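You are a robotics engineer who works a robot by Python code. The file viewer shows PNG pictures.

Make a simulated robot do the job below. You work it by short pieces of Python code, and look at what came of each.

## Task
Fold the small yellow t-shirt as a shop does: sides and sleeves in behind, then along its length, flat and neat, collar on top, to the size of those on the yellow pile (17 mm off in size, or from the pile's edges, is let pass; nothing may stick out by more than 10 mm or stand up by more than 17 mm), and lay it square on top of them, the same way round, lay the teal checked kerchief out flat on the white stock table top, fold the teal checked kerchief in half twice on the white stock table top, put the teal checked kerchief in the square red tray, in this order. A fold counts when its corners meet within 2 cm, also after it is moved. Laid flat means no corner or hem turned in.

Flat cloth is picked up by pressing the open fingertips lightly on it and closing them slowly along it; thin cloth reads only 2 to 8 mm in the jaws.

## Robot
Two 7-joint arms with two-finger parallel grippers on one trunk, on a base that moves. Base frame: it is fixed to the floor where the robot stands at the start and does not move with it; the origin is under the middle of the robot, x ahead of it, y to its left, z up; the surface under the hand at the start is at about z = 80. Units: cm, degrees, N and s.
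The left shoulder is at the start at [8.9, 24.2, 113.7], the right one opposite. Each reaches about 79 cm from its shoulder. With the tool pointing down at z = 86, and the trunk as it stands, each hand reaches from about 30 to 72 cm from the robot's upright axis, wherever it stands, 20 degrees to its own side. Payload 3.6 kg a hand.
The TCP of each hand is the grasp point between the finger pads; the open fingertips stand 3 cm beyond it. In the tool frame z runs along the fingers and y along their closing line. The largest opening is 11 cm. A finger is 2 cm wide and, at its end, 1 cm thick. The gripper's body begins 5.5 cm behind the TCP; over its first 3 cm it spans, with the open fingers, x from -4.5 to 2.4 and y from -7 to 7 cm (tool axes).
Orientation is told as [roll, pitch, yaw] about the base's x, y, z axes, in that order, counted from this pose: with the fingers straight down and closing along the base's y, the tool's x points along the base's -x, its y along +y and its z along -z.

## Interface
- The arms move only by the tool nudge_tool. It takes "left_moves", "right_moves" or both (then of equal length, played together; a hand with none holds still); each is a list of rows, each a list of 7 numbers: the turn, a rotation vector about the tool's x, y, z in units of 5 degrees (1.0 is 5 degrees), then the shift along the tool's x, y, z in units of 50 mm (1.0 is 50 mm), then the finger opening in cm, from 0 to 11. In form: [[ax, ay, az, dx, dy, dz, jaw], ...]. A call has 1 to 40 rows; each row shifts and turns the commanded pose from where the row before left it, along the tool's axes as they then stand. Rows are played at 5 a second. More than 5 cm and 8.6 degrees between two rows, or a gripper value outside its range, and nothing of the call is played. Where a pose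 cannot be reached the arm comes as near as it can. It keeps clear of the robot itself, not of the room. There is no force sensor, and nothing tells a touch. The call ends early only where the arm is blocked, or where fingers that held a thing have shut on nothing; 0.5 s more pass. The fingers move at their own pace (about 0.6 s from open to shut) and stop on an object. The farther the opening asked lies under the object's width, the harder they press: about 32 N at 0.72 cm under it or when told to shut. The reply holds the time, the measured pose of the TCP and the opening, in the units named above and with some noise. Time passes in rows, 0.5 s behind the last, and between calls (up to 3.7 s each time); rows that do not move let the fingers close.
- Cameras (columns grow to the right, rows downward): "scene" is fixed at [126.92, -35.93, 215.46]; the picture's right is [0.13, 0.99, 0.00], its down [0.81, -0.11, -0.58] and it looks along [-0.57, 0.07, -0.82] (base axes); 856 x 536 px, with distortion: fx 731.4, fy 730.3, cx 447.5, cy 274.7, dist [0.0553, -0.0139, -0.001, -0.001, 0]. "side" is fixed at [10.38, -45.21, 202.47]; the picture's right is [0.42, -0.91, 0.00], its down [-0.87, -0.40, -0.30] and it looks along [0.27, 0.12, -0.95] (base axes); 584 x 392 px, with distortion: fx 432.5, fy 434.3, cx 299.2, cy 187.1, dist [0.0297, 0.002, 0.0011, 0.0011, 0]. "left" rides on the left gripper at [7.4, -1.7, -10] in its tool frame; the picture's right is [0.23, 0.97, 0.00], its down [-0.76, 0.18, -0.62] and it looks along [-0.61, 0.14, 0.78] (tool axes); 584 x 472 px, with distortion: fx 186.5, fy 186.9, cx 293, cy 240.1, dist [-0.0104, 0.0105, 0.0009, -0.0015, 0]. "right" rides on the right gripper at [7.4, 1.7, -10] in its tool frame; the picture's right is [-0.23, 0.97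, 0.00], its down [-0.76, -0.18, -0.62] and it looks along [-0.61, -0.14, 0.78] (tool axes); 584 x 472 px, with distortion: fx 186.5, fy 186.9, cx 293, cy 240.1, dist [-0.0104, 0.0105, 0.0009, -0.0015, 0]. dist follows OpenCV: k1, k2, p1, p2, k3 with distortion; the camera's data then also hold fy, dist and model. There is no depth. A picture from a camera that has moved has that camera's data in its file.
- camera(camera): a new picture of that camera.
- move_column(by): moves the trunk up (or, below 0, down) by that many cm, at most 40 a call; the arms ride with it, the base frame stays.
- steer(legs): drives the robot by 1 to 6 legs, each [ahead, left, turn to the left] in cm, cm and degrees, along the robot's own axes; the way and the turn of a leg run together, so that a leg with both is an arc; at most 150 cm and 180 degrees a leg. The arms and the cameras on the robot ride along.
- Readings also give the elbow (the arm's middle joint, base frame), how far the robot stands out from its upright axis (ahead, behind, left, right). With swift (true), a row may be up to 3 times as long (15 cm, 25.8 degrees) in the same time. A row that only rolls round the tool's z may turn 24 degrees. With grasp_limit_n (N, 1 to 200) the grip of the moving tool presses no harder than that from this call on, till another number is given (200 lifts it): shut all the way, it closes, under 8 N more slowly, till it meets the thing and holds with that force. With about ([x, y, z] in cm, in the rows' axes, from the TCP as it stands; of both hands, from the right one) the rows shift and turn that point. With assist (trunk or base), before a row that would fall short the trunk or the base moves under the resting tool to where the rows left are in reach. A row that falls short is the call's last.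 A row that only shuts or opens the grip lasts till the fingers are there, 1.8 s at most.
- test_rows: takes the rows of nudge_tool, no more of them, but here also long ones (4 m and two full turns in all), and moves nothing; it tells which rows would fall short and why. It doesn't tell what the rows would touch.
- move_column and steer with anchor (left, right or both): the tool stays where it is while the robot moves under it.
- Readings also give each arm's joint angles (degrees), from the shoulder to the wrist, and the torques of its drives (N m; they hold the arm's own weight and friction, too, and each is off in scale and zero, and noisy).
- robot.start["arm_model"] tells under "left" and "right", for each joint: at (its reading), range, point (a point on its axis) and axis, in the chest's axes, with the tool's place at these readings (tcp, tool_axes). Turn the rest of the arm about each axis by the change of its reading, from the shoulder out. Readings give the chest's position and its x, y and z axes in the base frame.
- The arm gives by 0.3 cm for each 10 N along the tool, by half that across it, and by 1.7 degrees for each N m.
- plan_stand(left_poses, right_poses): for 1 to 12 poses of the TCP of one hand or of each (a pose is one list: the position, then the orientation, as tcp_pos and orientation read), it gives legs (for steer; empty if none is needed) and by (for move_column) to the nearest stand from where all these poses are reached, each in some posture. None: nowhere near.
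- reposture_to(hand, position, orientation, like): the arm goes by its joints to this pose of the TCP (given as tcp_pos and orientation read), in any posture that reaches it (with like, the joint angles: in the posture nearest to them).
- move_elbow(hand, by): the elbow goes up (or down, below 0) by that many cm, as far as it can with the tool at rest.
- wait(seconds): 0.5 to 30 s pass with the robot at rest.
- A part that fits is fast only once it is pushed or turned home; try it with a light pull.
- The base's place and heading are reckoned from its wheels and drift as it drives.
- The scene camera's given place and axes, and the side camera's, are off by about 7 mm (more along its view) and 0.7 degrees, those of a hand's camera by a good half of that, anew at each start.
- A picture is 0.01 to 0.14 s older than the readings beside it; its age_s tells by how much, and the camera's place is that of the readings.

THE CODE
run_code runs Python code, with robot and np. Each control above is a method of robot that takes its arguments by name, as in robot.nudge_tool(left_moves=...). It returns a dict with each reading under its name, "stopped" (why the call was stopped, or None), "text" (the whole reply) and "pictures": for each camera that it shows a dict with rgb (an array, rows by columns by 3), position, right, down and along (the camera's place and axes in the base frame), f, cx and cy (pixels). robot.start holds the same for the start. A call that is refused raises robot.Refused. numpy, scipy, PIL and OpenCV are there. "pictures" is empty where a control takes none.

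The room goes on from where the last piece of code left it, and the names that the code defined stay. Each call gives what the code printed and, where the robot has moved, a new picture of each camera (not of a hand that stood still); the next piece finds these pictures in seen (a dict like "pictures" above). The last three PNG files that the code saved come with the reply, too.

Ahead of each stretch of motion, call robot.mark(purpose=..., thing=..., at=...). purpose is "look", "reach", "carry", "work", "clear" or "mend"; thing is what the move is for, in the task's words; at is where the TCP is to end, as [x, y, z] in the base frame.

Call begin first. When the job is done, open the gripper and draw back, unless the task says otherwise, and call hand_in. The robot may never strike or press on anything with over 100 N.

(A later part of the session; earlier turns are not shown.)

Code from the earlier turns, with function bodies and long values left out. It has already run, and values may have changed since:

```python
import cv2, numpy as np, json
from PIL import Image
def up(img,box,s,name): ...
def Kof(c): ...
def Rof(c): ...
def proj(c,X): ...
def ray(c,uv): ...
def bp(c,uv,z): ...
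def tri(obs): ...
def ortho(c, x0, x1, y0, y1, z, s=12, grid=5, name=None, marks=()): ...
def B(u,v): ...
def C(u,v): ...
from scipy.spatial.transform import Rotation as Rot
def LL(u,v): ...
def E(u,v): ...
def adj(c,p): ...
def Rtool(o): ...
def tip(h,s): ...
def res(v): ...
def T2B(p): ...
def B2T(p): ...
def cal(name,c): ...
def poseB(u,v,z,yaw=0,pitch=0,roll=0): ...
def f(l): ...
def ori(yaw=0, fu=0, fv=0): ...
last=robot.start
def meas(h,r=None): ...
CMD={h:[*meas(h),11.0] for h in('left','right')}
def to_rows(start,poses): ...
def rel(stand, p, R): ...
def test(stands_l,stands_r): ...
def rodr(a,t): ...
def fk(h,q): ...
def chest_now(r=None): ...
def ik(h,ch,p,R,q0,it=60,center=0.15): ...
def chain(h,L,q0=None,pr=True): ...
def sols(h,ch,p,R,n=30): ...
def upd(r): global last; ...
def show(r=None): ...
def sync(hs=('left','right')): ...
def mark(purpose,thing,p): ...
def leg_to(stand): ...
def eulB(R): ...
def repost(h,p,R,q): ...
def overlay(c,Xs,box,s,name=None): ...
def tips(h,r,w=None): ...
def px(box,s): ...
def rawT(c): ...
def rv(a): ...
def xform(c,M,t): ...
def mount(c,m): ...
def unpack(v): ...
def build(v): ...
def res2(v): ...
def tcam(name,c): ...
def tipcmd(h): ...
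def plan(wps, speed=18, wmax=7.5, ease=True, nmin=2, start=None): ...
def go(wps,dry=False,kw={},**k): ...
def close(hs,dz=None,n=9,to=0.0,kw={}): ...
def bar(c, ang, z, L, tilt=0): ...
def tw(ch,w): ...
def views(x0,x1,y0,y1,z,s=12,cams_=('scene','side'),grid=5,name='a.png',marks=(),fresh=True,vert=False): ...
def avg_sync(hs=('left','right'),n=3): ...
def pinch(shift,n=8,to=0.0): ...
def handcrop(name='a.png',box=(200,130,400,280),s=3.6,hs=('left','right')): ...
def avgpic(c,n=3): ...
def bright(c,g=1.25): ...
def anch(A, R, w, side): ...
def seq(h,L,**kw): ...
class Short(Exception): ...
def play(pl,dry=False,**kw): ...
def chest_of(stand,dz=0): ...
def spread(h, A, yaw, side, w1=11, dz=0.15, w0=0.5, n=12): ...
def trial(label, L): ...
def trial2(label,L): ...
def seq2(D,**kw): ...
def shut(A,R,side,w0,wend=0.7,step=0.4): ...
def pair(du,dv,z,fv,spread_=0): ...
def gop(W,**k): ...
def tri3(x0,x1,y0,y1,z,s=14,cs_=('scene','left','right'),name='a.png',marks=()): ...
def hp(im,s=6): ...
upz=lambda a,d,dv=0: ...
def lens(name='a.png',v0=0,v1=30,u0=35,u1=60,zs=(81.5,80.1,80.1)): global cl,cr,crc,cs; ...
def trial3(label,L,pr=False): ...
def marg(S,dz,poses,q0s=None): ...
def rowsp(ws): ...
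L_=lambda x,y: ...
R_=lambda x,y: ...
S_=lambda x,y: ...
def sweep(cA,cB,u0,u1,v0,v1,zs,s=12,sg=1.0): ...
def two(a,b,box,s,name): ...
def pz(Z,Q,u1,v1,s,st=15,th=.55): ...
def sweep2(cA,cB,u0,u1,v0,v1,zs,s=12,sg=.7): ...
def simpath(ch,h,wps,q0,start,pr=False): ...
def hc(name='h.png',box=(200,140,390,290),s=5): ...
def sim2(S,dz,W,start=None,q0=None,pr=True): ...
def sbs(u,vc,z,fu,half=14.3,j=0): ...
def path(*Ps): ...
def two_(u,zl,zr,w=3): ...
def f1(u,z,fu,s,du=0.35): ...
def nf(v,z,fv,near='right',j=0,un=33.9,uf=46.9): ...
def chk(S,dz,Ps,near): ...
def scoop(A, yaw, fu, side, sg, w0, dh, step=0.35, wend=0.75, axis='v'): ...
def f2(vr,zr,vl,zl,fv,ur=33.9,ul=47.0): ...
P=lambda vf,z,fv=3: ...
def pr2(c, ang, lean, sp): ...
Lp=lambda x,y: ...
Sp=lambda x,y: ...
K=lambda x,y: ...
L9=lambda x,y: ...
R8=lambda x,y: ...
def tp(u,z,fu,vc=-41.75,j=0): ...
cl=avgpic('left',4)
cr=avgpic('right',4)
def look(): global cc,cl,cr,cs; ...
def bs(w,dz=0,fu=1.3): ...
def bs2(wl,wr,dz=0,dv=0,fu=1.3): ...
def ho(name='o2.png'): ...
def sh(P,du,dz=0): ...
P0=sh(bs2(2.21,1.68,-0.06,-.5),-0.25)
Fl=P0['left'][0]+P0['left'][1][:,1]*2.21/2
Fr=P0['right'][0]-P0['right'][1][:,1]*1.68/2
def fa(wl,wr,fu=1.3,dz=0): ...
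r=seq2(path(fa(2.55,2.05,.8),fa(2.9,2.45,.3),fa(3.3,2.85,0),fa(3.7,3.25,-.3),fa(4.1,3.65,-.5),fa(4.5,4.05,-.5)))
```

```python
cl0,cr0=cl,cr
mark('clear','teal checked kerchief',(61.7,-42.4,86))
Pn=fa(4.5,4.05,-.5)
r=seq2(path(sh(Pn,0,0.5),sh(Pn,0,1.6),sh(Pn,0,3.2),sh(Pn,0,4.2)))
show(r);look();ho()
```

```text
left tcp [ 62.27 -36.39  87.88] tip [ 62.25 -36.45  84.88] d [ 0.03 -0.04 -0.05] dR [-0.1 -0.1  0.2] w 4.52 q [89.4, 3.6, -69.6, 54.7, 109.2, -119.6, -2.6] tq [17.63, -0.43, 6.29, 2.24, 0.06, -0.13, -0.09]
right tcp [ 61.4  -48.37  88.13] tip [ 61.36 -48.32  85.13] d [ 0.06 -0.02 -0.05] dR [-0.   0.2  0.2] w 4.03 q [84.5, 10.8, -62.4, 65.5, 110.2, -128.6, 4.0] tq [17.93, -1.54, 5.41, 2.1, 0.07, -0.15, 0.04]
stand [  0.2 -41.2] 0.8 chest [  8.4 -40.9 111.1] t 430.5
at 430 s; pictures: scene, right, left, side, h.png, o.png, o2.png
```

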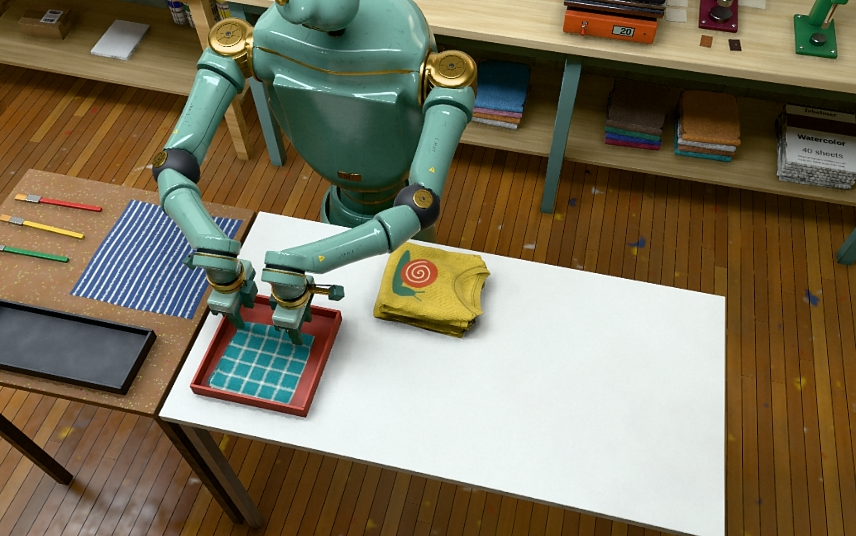

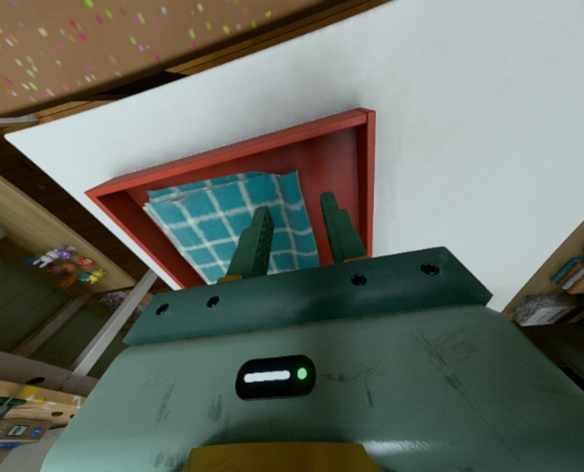

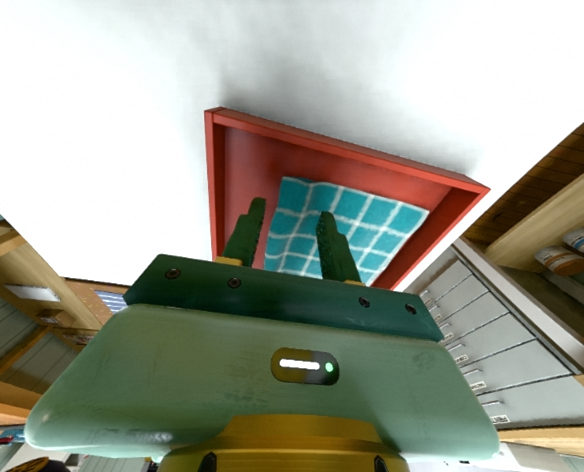

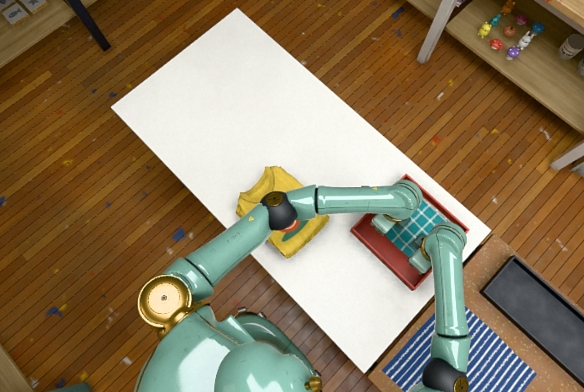

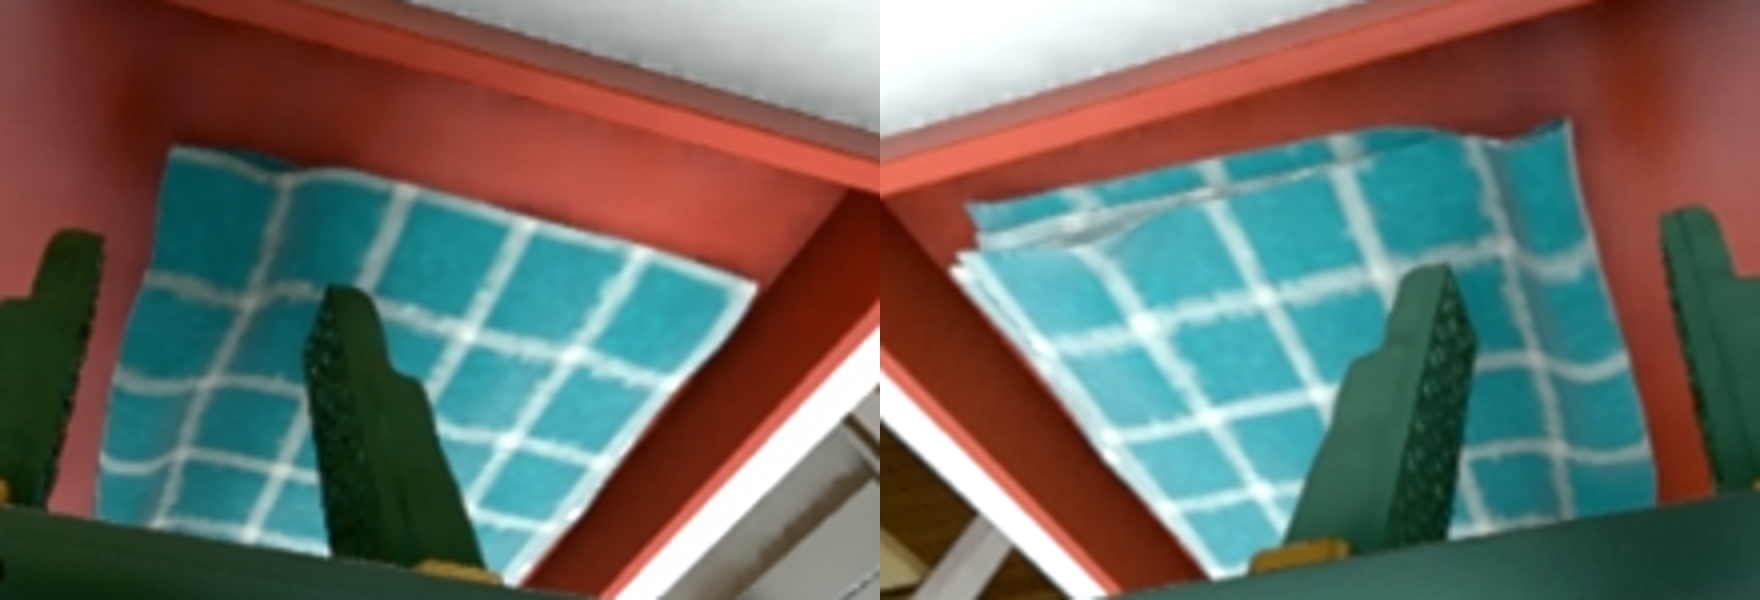

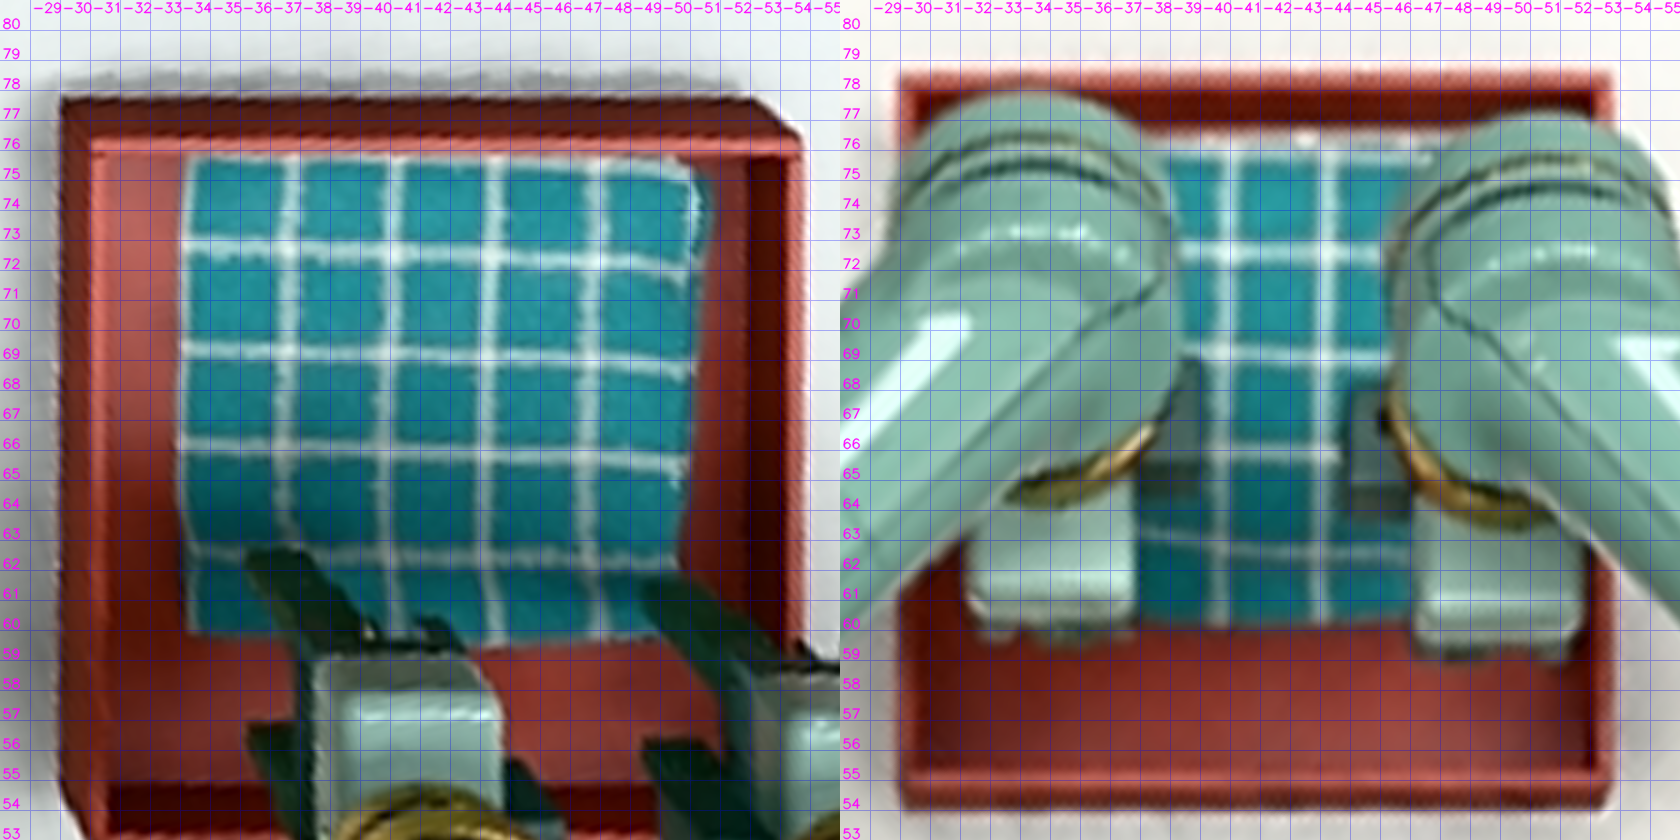

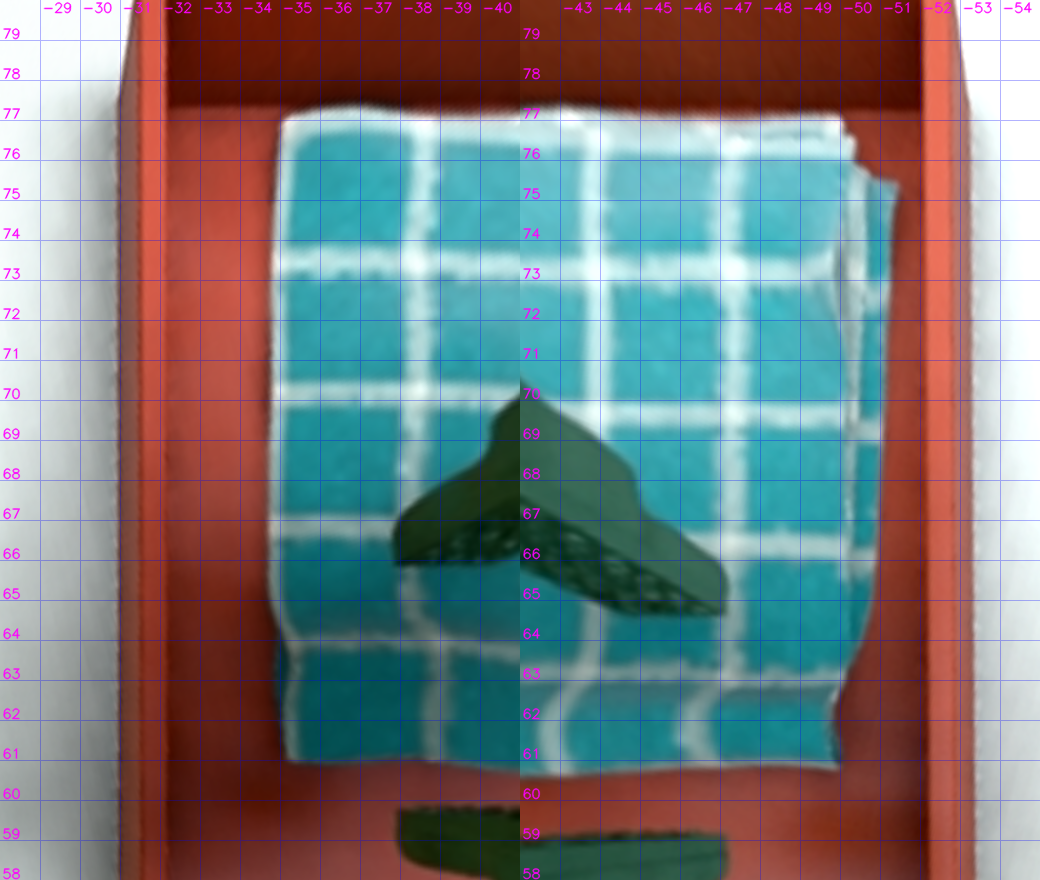

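```python
def br(w,dz=0,dv=0,du=0,fu=.8): return anch((60.6+du,-48.3+dv,80.91+dz),ori(90,fu,1),w,1)
mark('mend','teal checked kerchief',(62.2,-48.6,84))
L=[br(4.3,2.6),br(4.6,1.2),br(4.6,.45),br(4.6,.1),br(4.6,0),br(4.25,0,-.08),br(3.9,0,-.16),br(3.55,0,-.24),br(3.2,0,-.32)]
r=seq('right',L)
show(r);look();ho()
```

```text
left tcp [ 62.25 -36.41  87.89] tip [ 62.23 -36.46  84.89] d [ 0.02 -0.06 -0.04] dR [ 0.  -0.1  0.1] w 4.52 q [89.4, 3.5, -69.6, 54.7, 109.2, -119.6, -2.6] tq [17.17, -0.08, 6.21, 2.97, 0.1, -0.08, -0.12]
right tcp [ 62.17 -48.68  83.98] tip [ 62.23 -48.63  80.98] d [ 0.02 -0.    0.05] dR [-0.2 -0.3  0.2] w 3.17 q [80.0, 10.1, -61.6, 63.1, 100.1, -121.3, -3.2] tq [16.17, -0.9, 4.53, 2.4, 0.19, -0.22, 0.08]
stand [  0.2 -41.2] 0.8 chest [  8.3 -40.9 111.1] t 432.6
at 433 s; pictures: scene, right, side, h.png, o.png, o2.png
```

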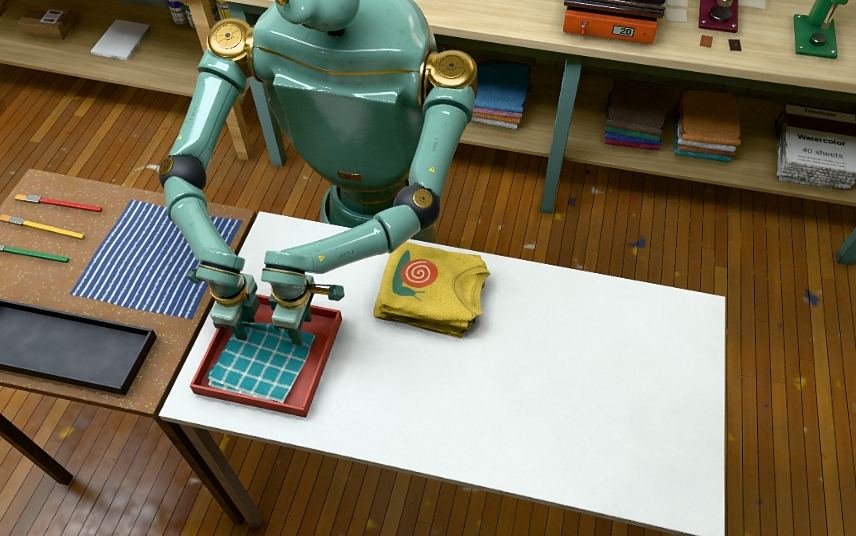

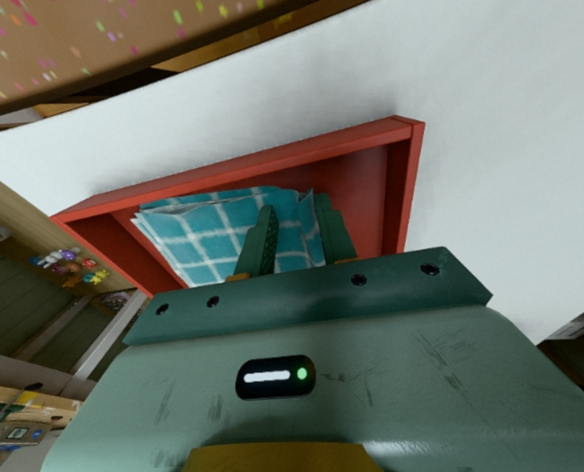

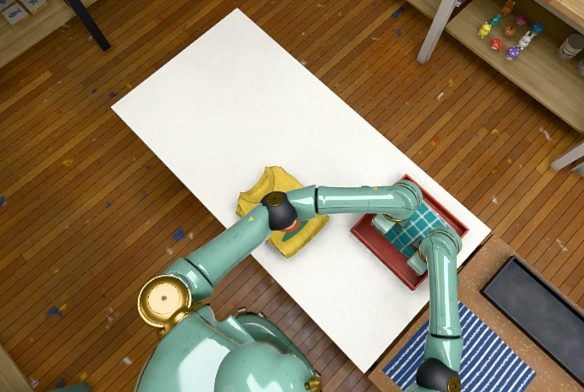

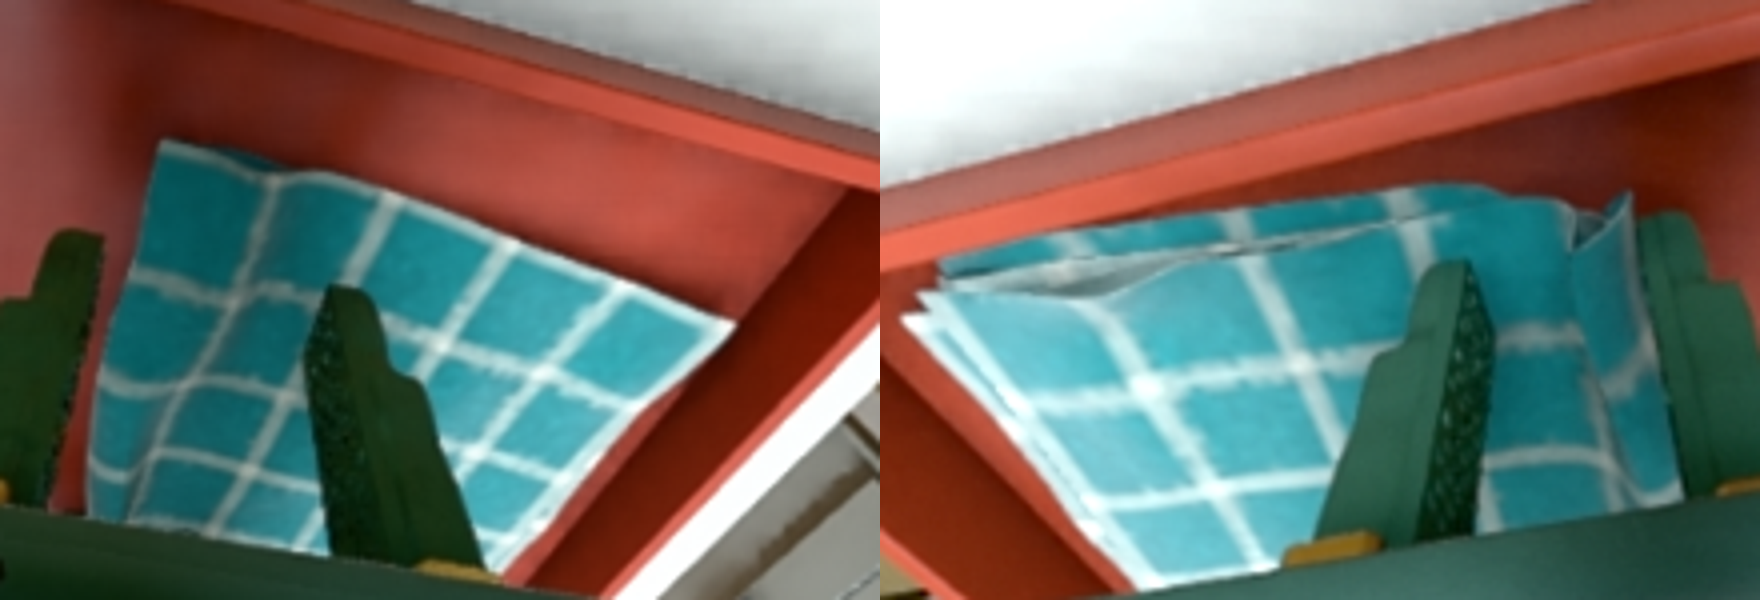

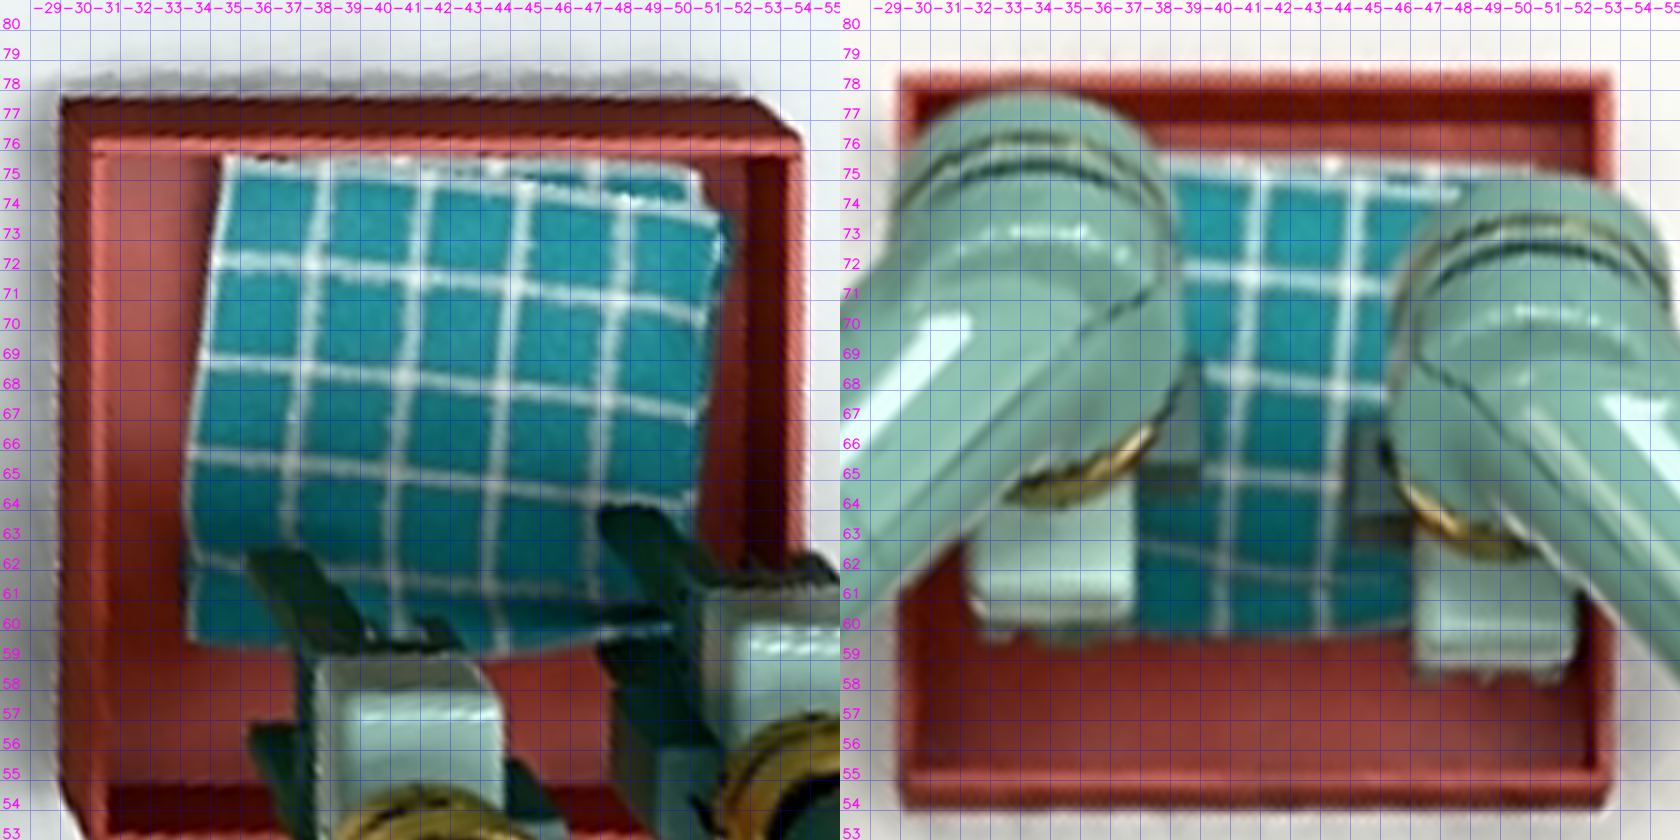

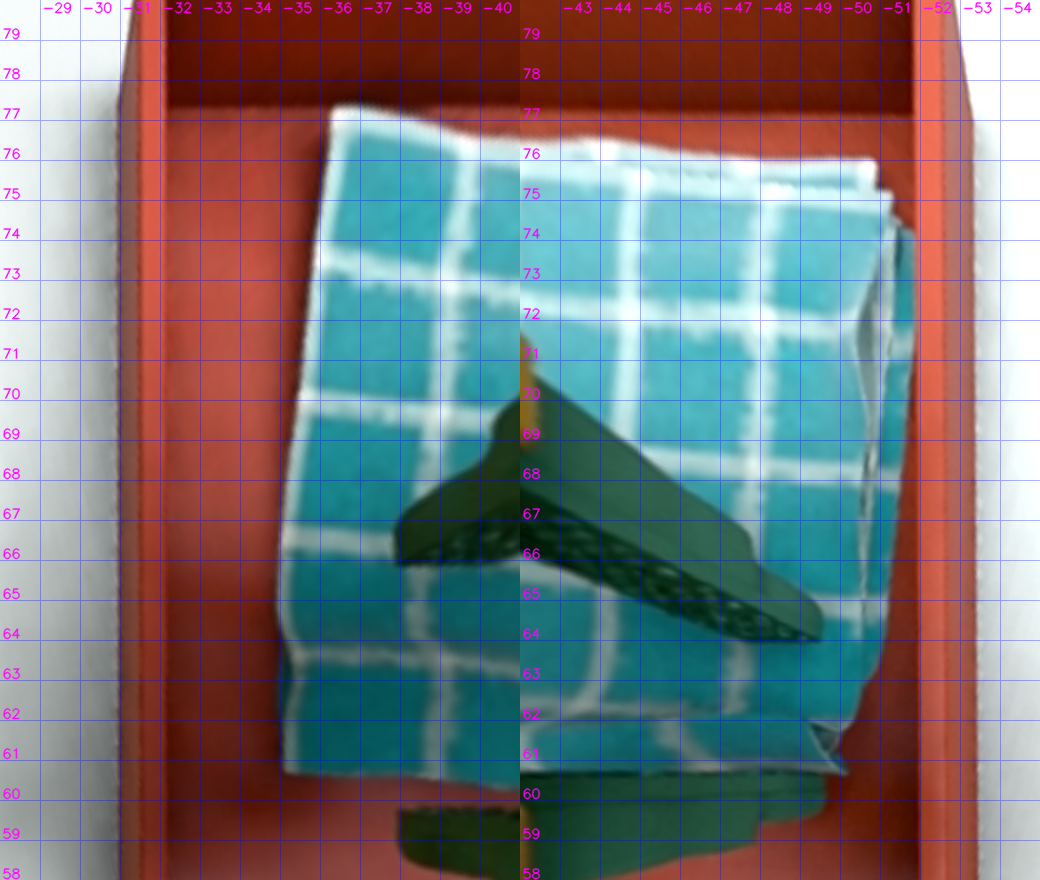

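```python
L=[br(3.5,0,-.05),br(3.8,0,.25),br(4.1,0,.55),br(4.1,0,.8,0.05),br(4.1,0.25,.8,0.05),br(4.1,1.0,.8,0.05)]
r=seq('right',L)
show(r);look();ho()
```

```text
left tcp [ 62.26 -36.41  87.89] tip [ 62.24 -36.46  84.89] d [ 0.03 -0.06 -0.04] dR [ 0.  -0.1  0.1] w 4.52 q [89.4, 3.5, -69.6, 54.7, 109.2, -119.6, -2.6] tq [17.31, 0.11, 5.93, 2.6, 0.05, -0.01, -0.07]
right tcp [ 62.7  -47.6   84.85] tip [ 62.75 -47.54  81.85] d [ 0.04 -0.05 -0.09] dR [ 0.3 -0.1  0.2] w 4.06 q [81.5, 7.8, -61.2, 59.8, 100.5, -121.5, -3.8] tq [17.75, -1.02, 4.92, 2.97, 0.07, -0.17, 0.07]
stand [  0.2 -41.2] 0.8 chest [  8.4 -40.9 111.1] t 434.3
at 434 s; pictures: scene, right, side, h.png, o.png, o2.png
```

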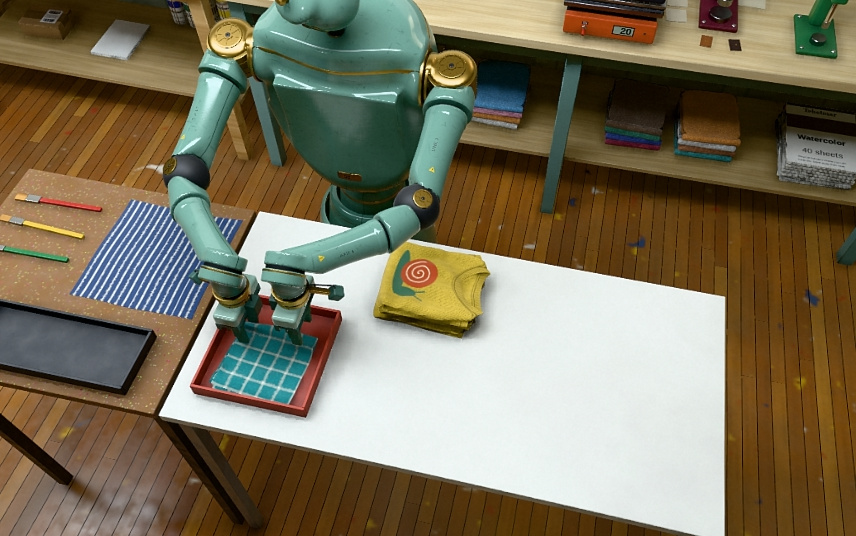

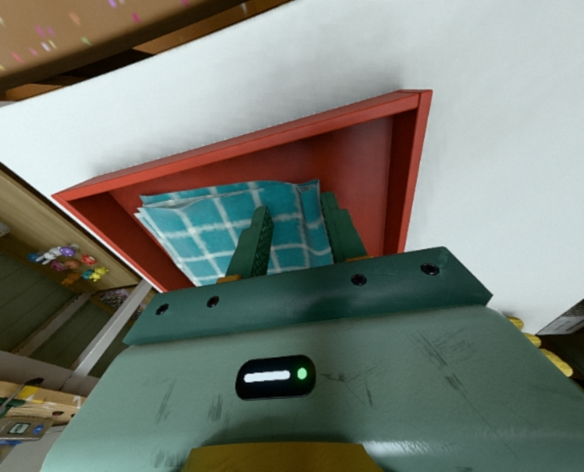

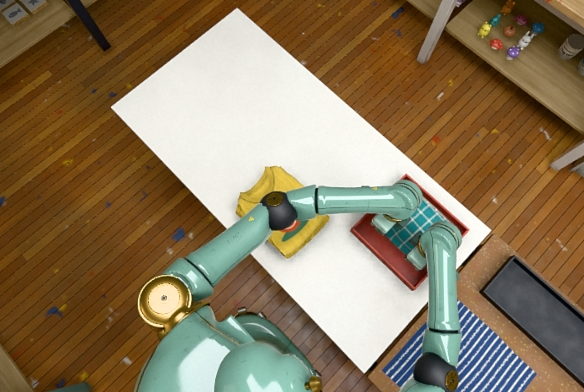

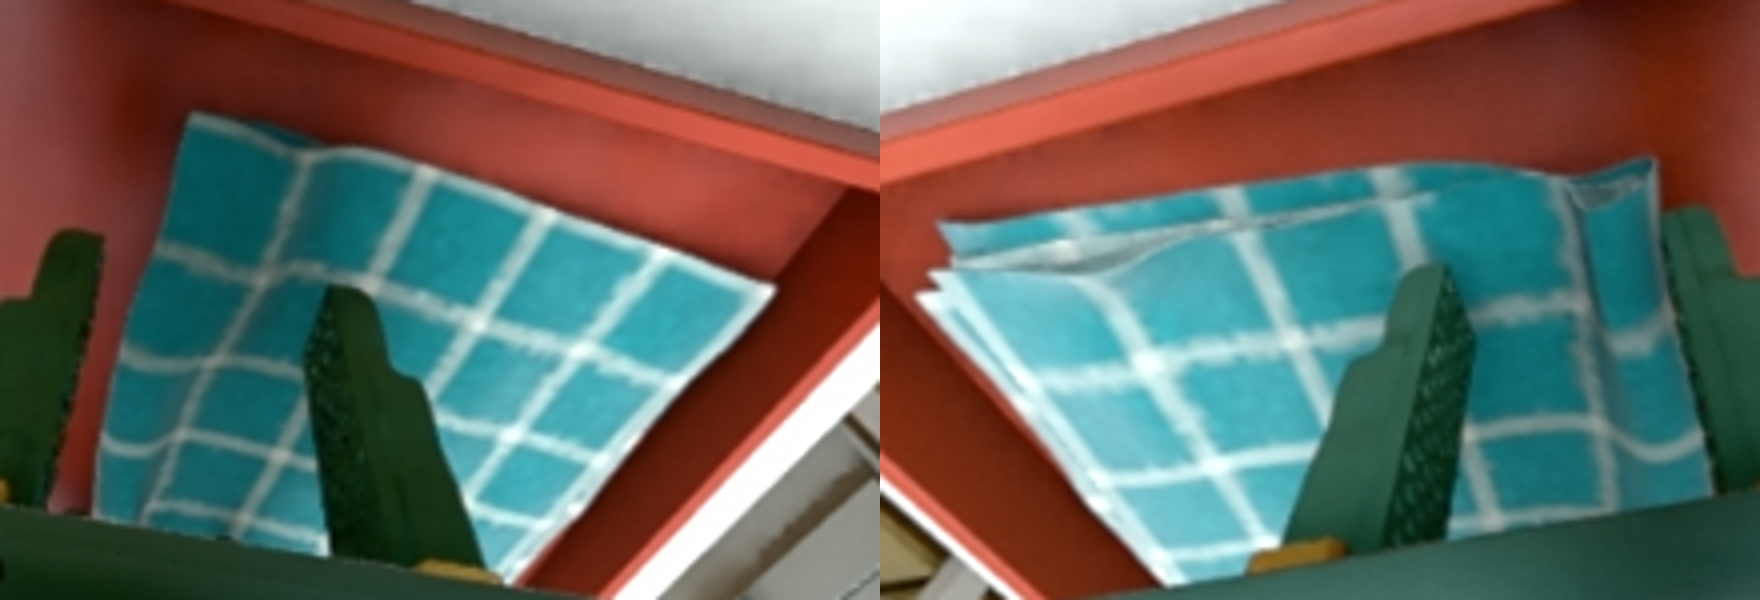

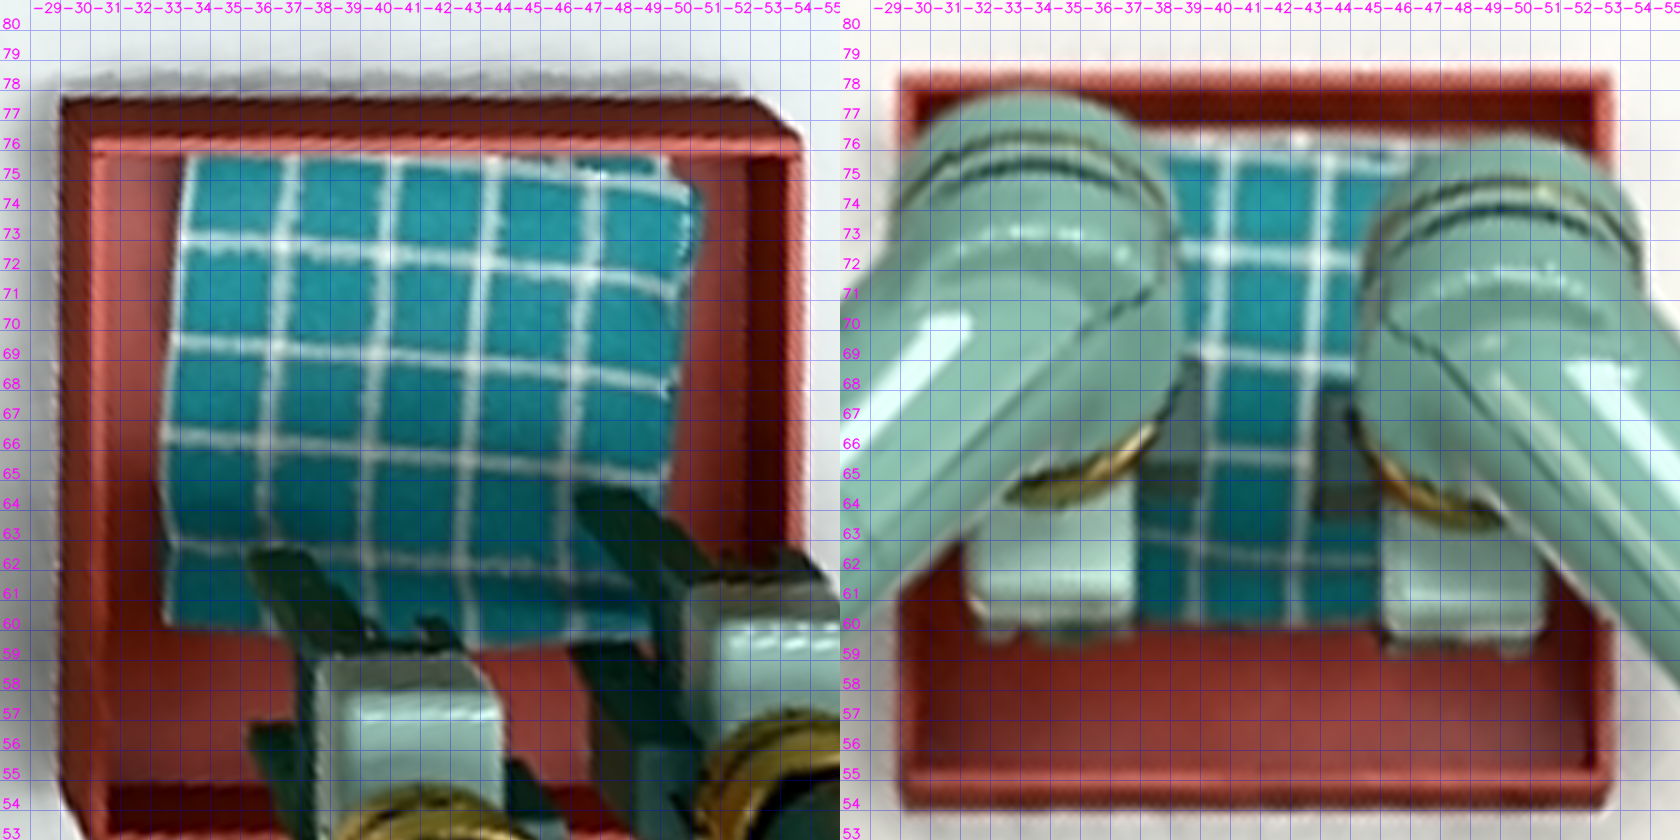

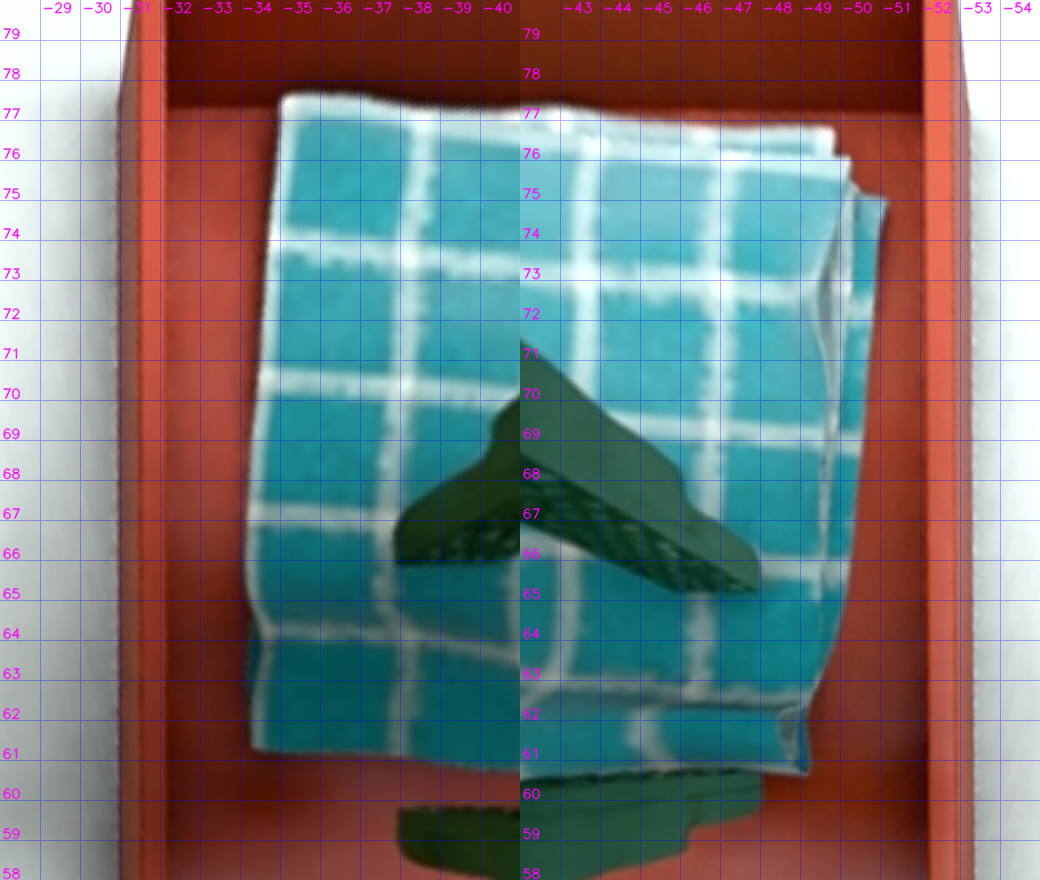

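```python
def Rr(phi,pitch=0,roll=0):
    # right hand; closing axis turned by phi (far finger to the right); pitch>0: far finger higher; roll>0: left corner of fingers lower
    R=ori(90-phi)
    return R@Rot.from_rotvec(np.radians([pitch,0,0])).as_matrix()@Rot.from_rotvec(np.radians([0,roll,0])).as_matrix()
R=Rr(25,3,3)
print(R.round(3))
print('far finger dz per cm',-R[2,1],' left corner dz per cm',-R[2,0])
for u in (65.5,66.5,67.5,68.5):
    for dz in (0,-4,-8):
        print(u,dz,end='');sim2(STAND if 'STAND' in globals() else (0.2,-41.2,0.8),dz,{'right':[(np.array([u,-50,81.]),Rr(22),3)]})
```

```text
[[-0.425 -0.905  0.025]
 [-0.904  0.422 -0.07 ]
 [ 0.052 -0.052 -0.997]]
far finger dz per cm 0.05233595624294383  left corner dz per cm -0.052264231633826735
65.5 0    right [  82.    0.  -62.   34.   92. -108.   -3.] mg 23 err 0.0 q4 34.0 47.0
65.5 -4    right [  86.    7.  -65.   50.  101. -118.   10.] mg 30 err 0.0 q4 50.0 58.0
65.5 -8    right [  93.   11.  -68.   59.  111. -124.   20.] mg 34 err 0.0 q4 59.0 66.0
66.5 0    right [  85.   -5.  -61.   22.   89. -104.  -11.] mg 18 err 0.0 q4 22.0 45.0
66.5 -4    right [  87.    4.  -64.   44.   99. -116.    6.] mg 27 err 0.0 q4 44.0 57.0
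66.5 -8    right [  93.    9.  -66.   55.  109. -123.   17.] mg 32 err 0.0 q4 55.0 65.0
67.5 0    right [ 89. -12. -58.   5.  84. -97. -22.] mg 3 err 0.61 q4 5.0 43.0
67.5 -4    right [  89.    1.  -63.   36.   97. -114.    1.] mg 24 err 0.0 q4 36.0 55.0
67.5 -8    right [  94.    7.  -65.   50.  107. -122.   13.] mg 30 err 0.0 q4 50.0 64.0
68.5 0    right [  85.   -5.  -57.   20.   83. -102.  -13.] mg 17 err 1.49 q4 20.0 41.0
68.5 -4    right [  91.   -3.  -62.   26.   95. -110.   -6.] mg 20 err 0.0 q4 26.0 54.0
68.5 -8    right [  94.    4.  -64.   43.  105. -121.    9.] mg 27 err 0.0 q4 43.0 62.0
at 434 s; pictures: none, as the robot has not moved
```

```python
S=(0.2,-41.2,0.8)
for dz in (-8,-10):
    print(chest_of(S,dz))
    for u in (69,70.5):
        sim2(S,dz,{'right':[(np.array([u,-50,81.]),Rr(24),4)]})
    sim2(S,dz,{'left':[(np.array([62.2,-36.4,84.9]),ori(-90,-.5,-1),4)]})
```

```text
(array([ 10.47899795, -41.05646879, 106.08      ]), array([[ 0.95946646, -0.01396218,  0.28147675],
       [ 0.01339755,  0.99990252,  0.00393041],
       [-0.28150419,  0.        ,  0.95956   ]]))
    right [  95.    3.  -65.   40.  105. -119.    8.] mg 26 err 0.0 q4 40.0 64.0
    right [  98.   -3.  -63.   25.  100. -115.   -2.] mg 20 err 0.0 q4 25.0 62.0
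    left [  98.    8.  -72.   64.  120. -126.    8.] mg 30 err 0.0 q4 64.0 64.0
(array([ 11.29891802, -41.0450198 , 104.08      ]), array([[ 0.95272766, -0.01396218,  0.30350462],
       [ 0.01330345,  0.99990252,  0.004238  ],
       [-0.30353421,  0.        ,  0.95282054]]))
    right [  98.    6.  -67.   46.  110. -123.   14.] mg 29 err 0.0 q4 46.0 67.0
    right [ 100.    1.  -65.   35.  106. -120.    6.] mg 24 err 0.0 q4 35.0 66.0
    left [ 102.    9.  -73.   67.  125. -127.   11.] mg 31 err 0.0 q4 67.0 67.0
at 434 s; pictures: none, as the robot has not moved
```

```python
for dz in (-3,-8,-10):
    ch=chest_of(S,dz);R=ori(-90,-.5,-1)
    print(dz,ik('left',ch,np.array([62.2,-36.4,84.9])-3*R[:,2],R,np.array(last['left_joint angles'],float),it=40))
```

```text
-3 (array([  90.19640918,    4.14120857,  -71.44804179,   55.02265109,
        110.45785341, -118.54917504,   -3.01748171]), np.float64(2.9737032742754705e-14), np.float64(27.14120857195132), array([ 40.73026124, -16.94023827, 104.5964865 ]))
-8 (array([  98.59073666,    7.77719381,  -72.98543521,   64.26632641,
        120.76322057, -124.92536124,    7.20127528]), np.float64(4.632370349533272e-14), np.float64(30.77719381482321), array([ 43.10420647, -14.94202823, 102.17137659]))
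-10 (array([ 102.50924523,    8.91339664,  -74.02547649,   67.0039817 ,
        125.00188337, -126.54956468,   10.46367845]), np.float64(2.2192530350888458e-14), np.float64(31.913396644694394), array([ 43.98690416, -14.3237371 , 101.49520927]))
at 434 s; pictures: none, as the robot has not moved
```

```python
def sf(A,phi,w,pitch,roll=4):
    R=Rr(phi,pitch,roll)
    return (np.array(A,float)+R[:,0]*1.0+R[:,1]*w/2,R,w)
mark('mend','teal checked kerchief',(69.4,-50.2,85))
r=upd(robot.move_column(by=-7,anchor='both'))
show(r)
sync()
H=sf((70.9,-50.0,81.9),20,4.1,-4)
print(H[0])
t0=tipcmd('right');R0=CMD['right'][1]
r=go({'right':[(t0+[0,0,1.3],R0,4.1),(t0+[1.2,-.4,2.1],Rr(5,0,1),4.1),(H[0]+[-1.3,.4,1.2],Rr(17,-3,3),4.1),H]},speed=9)
show(r);look();ho()
```

```text
left tcp [ 62.24 -36.44  87.95] tip [ 62.23 -36.49  84.95] d [ 0.01 -0.09  0.02] dR [ 0.  -0.2  0.1] w 4.52 q [101.5, 8.3, -71.8, 67.0, 124.2, -128.7, 11.9] tq [15.92, 0.54, 7.36, 1.13, 0.02, 0.01, -0.14]
right tcp [ 62.66 -47.6   84.97] tip [ 62.7  -47.54  81.97] d [ 0.   -0.05  0.03] dR [ 0.1 -0.1  0.3] w 4.06 q [92.8, 13.0, -63.7, 73.1, 117.4, -133.1, 13.1] tq [16.96, -0.99, 6.09, 1.66, -0.06, 0.0, -0.01]
stand [  0.2 -41.2] 0.8 chest [ 11.3 -40.9 104.2] t 436.1
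[ 68.64170818 -50.23963449  82.11258732]
left tcp [ 62.24 -36.45  87.92] tip [ 62.22 -36.51  84.92] d [-0.01 -0.01 -0.03] dR [-0.   0.1 -0. ] w 4.52 q [101.5, 8.3, -71.8, 67.0, 124.2, -128.7, 11.9] tq [16.36, 0.9, 7.47, 1.7, -0.02, -0.03, -0.13]
right tcp [ 68.93 -50.18  85.03] tip [ 68.66 -50.29  82.04] d [ 0.02 -0.06 -0.07] dR [0.2 0.1 0. ] w 4.06 q [101.5, -0.2, -64.8, 32.8, 113.0, -130.0, 7.7] tq [18.91, -0.46, 3.03, 2.27, -0.05, -0.05, 0.08]
stand [  0.2 -41.2] 0.8 chest [ 11.4 -40.9 104.2] t 437.8
at 438 s; pictures: scene, right, side, h.png, o.png, o2.png
```

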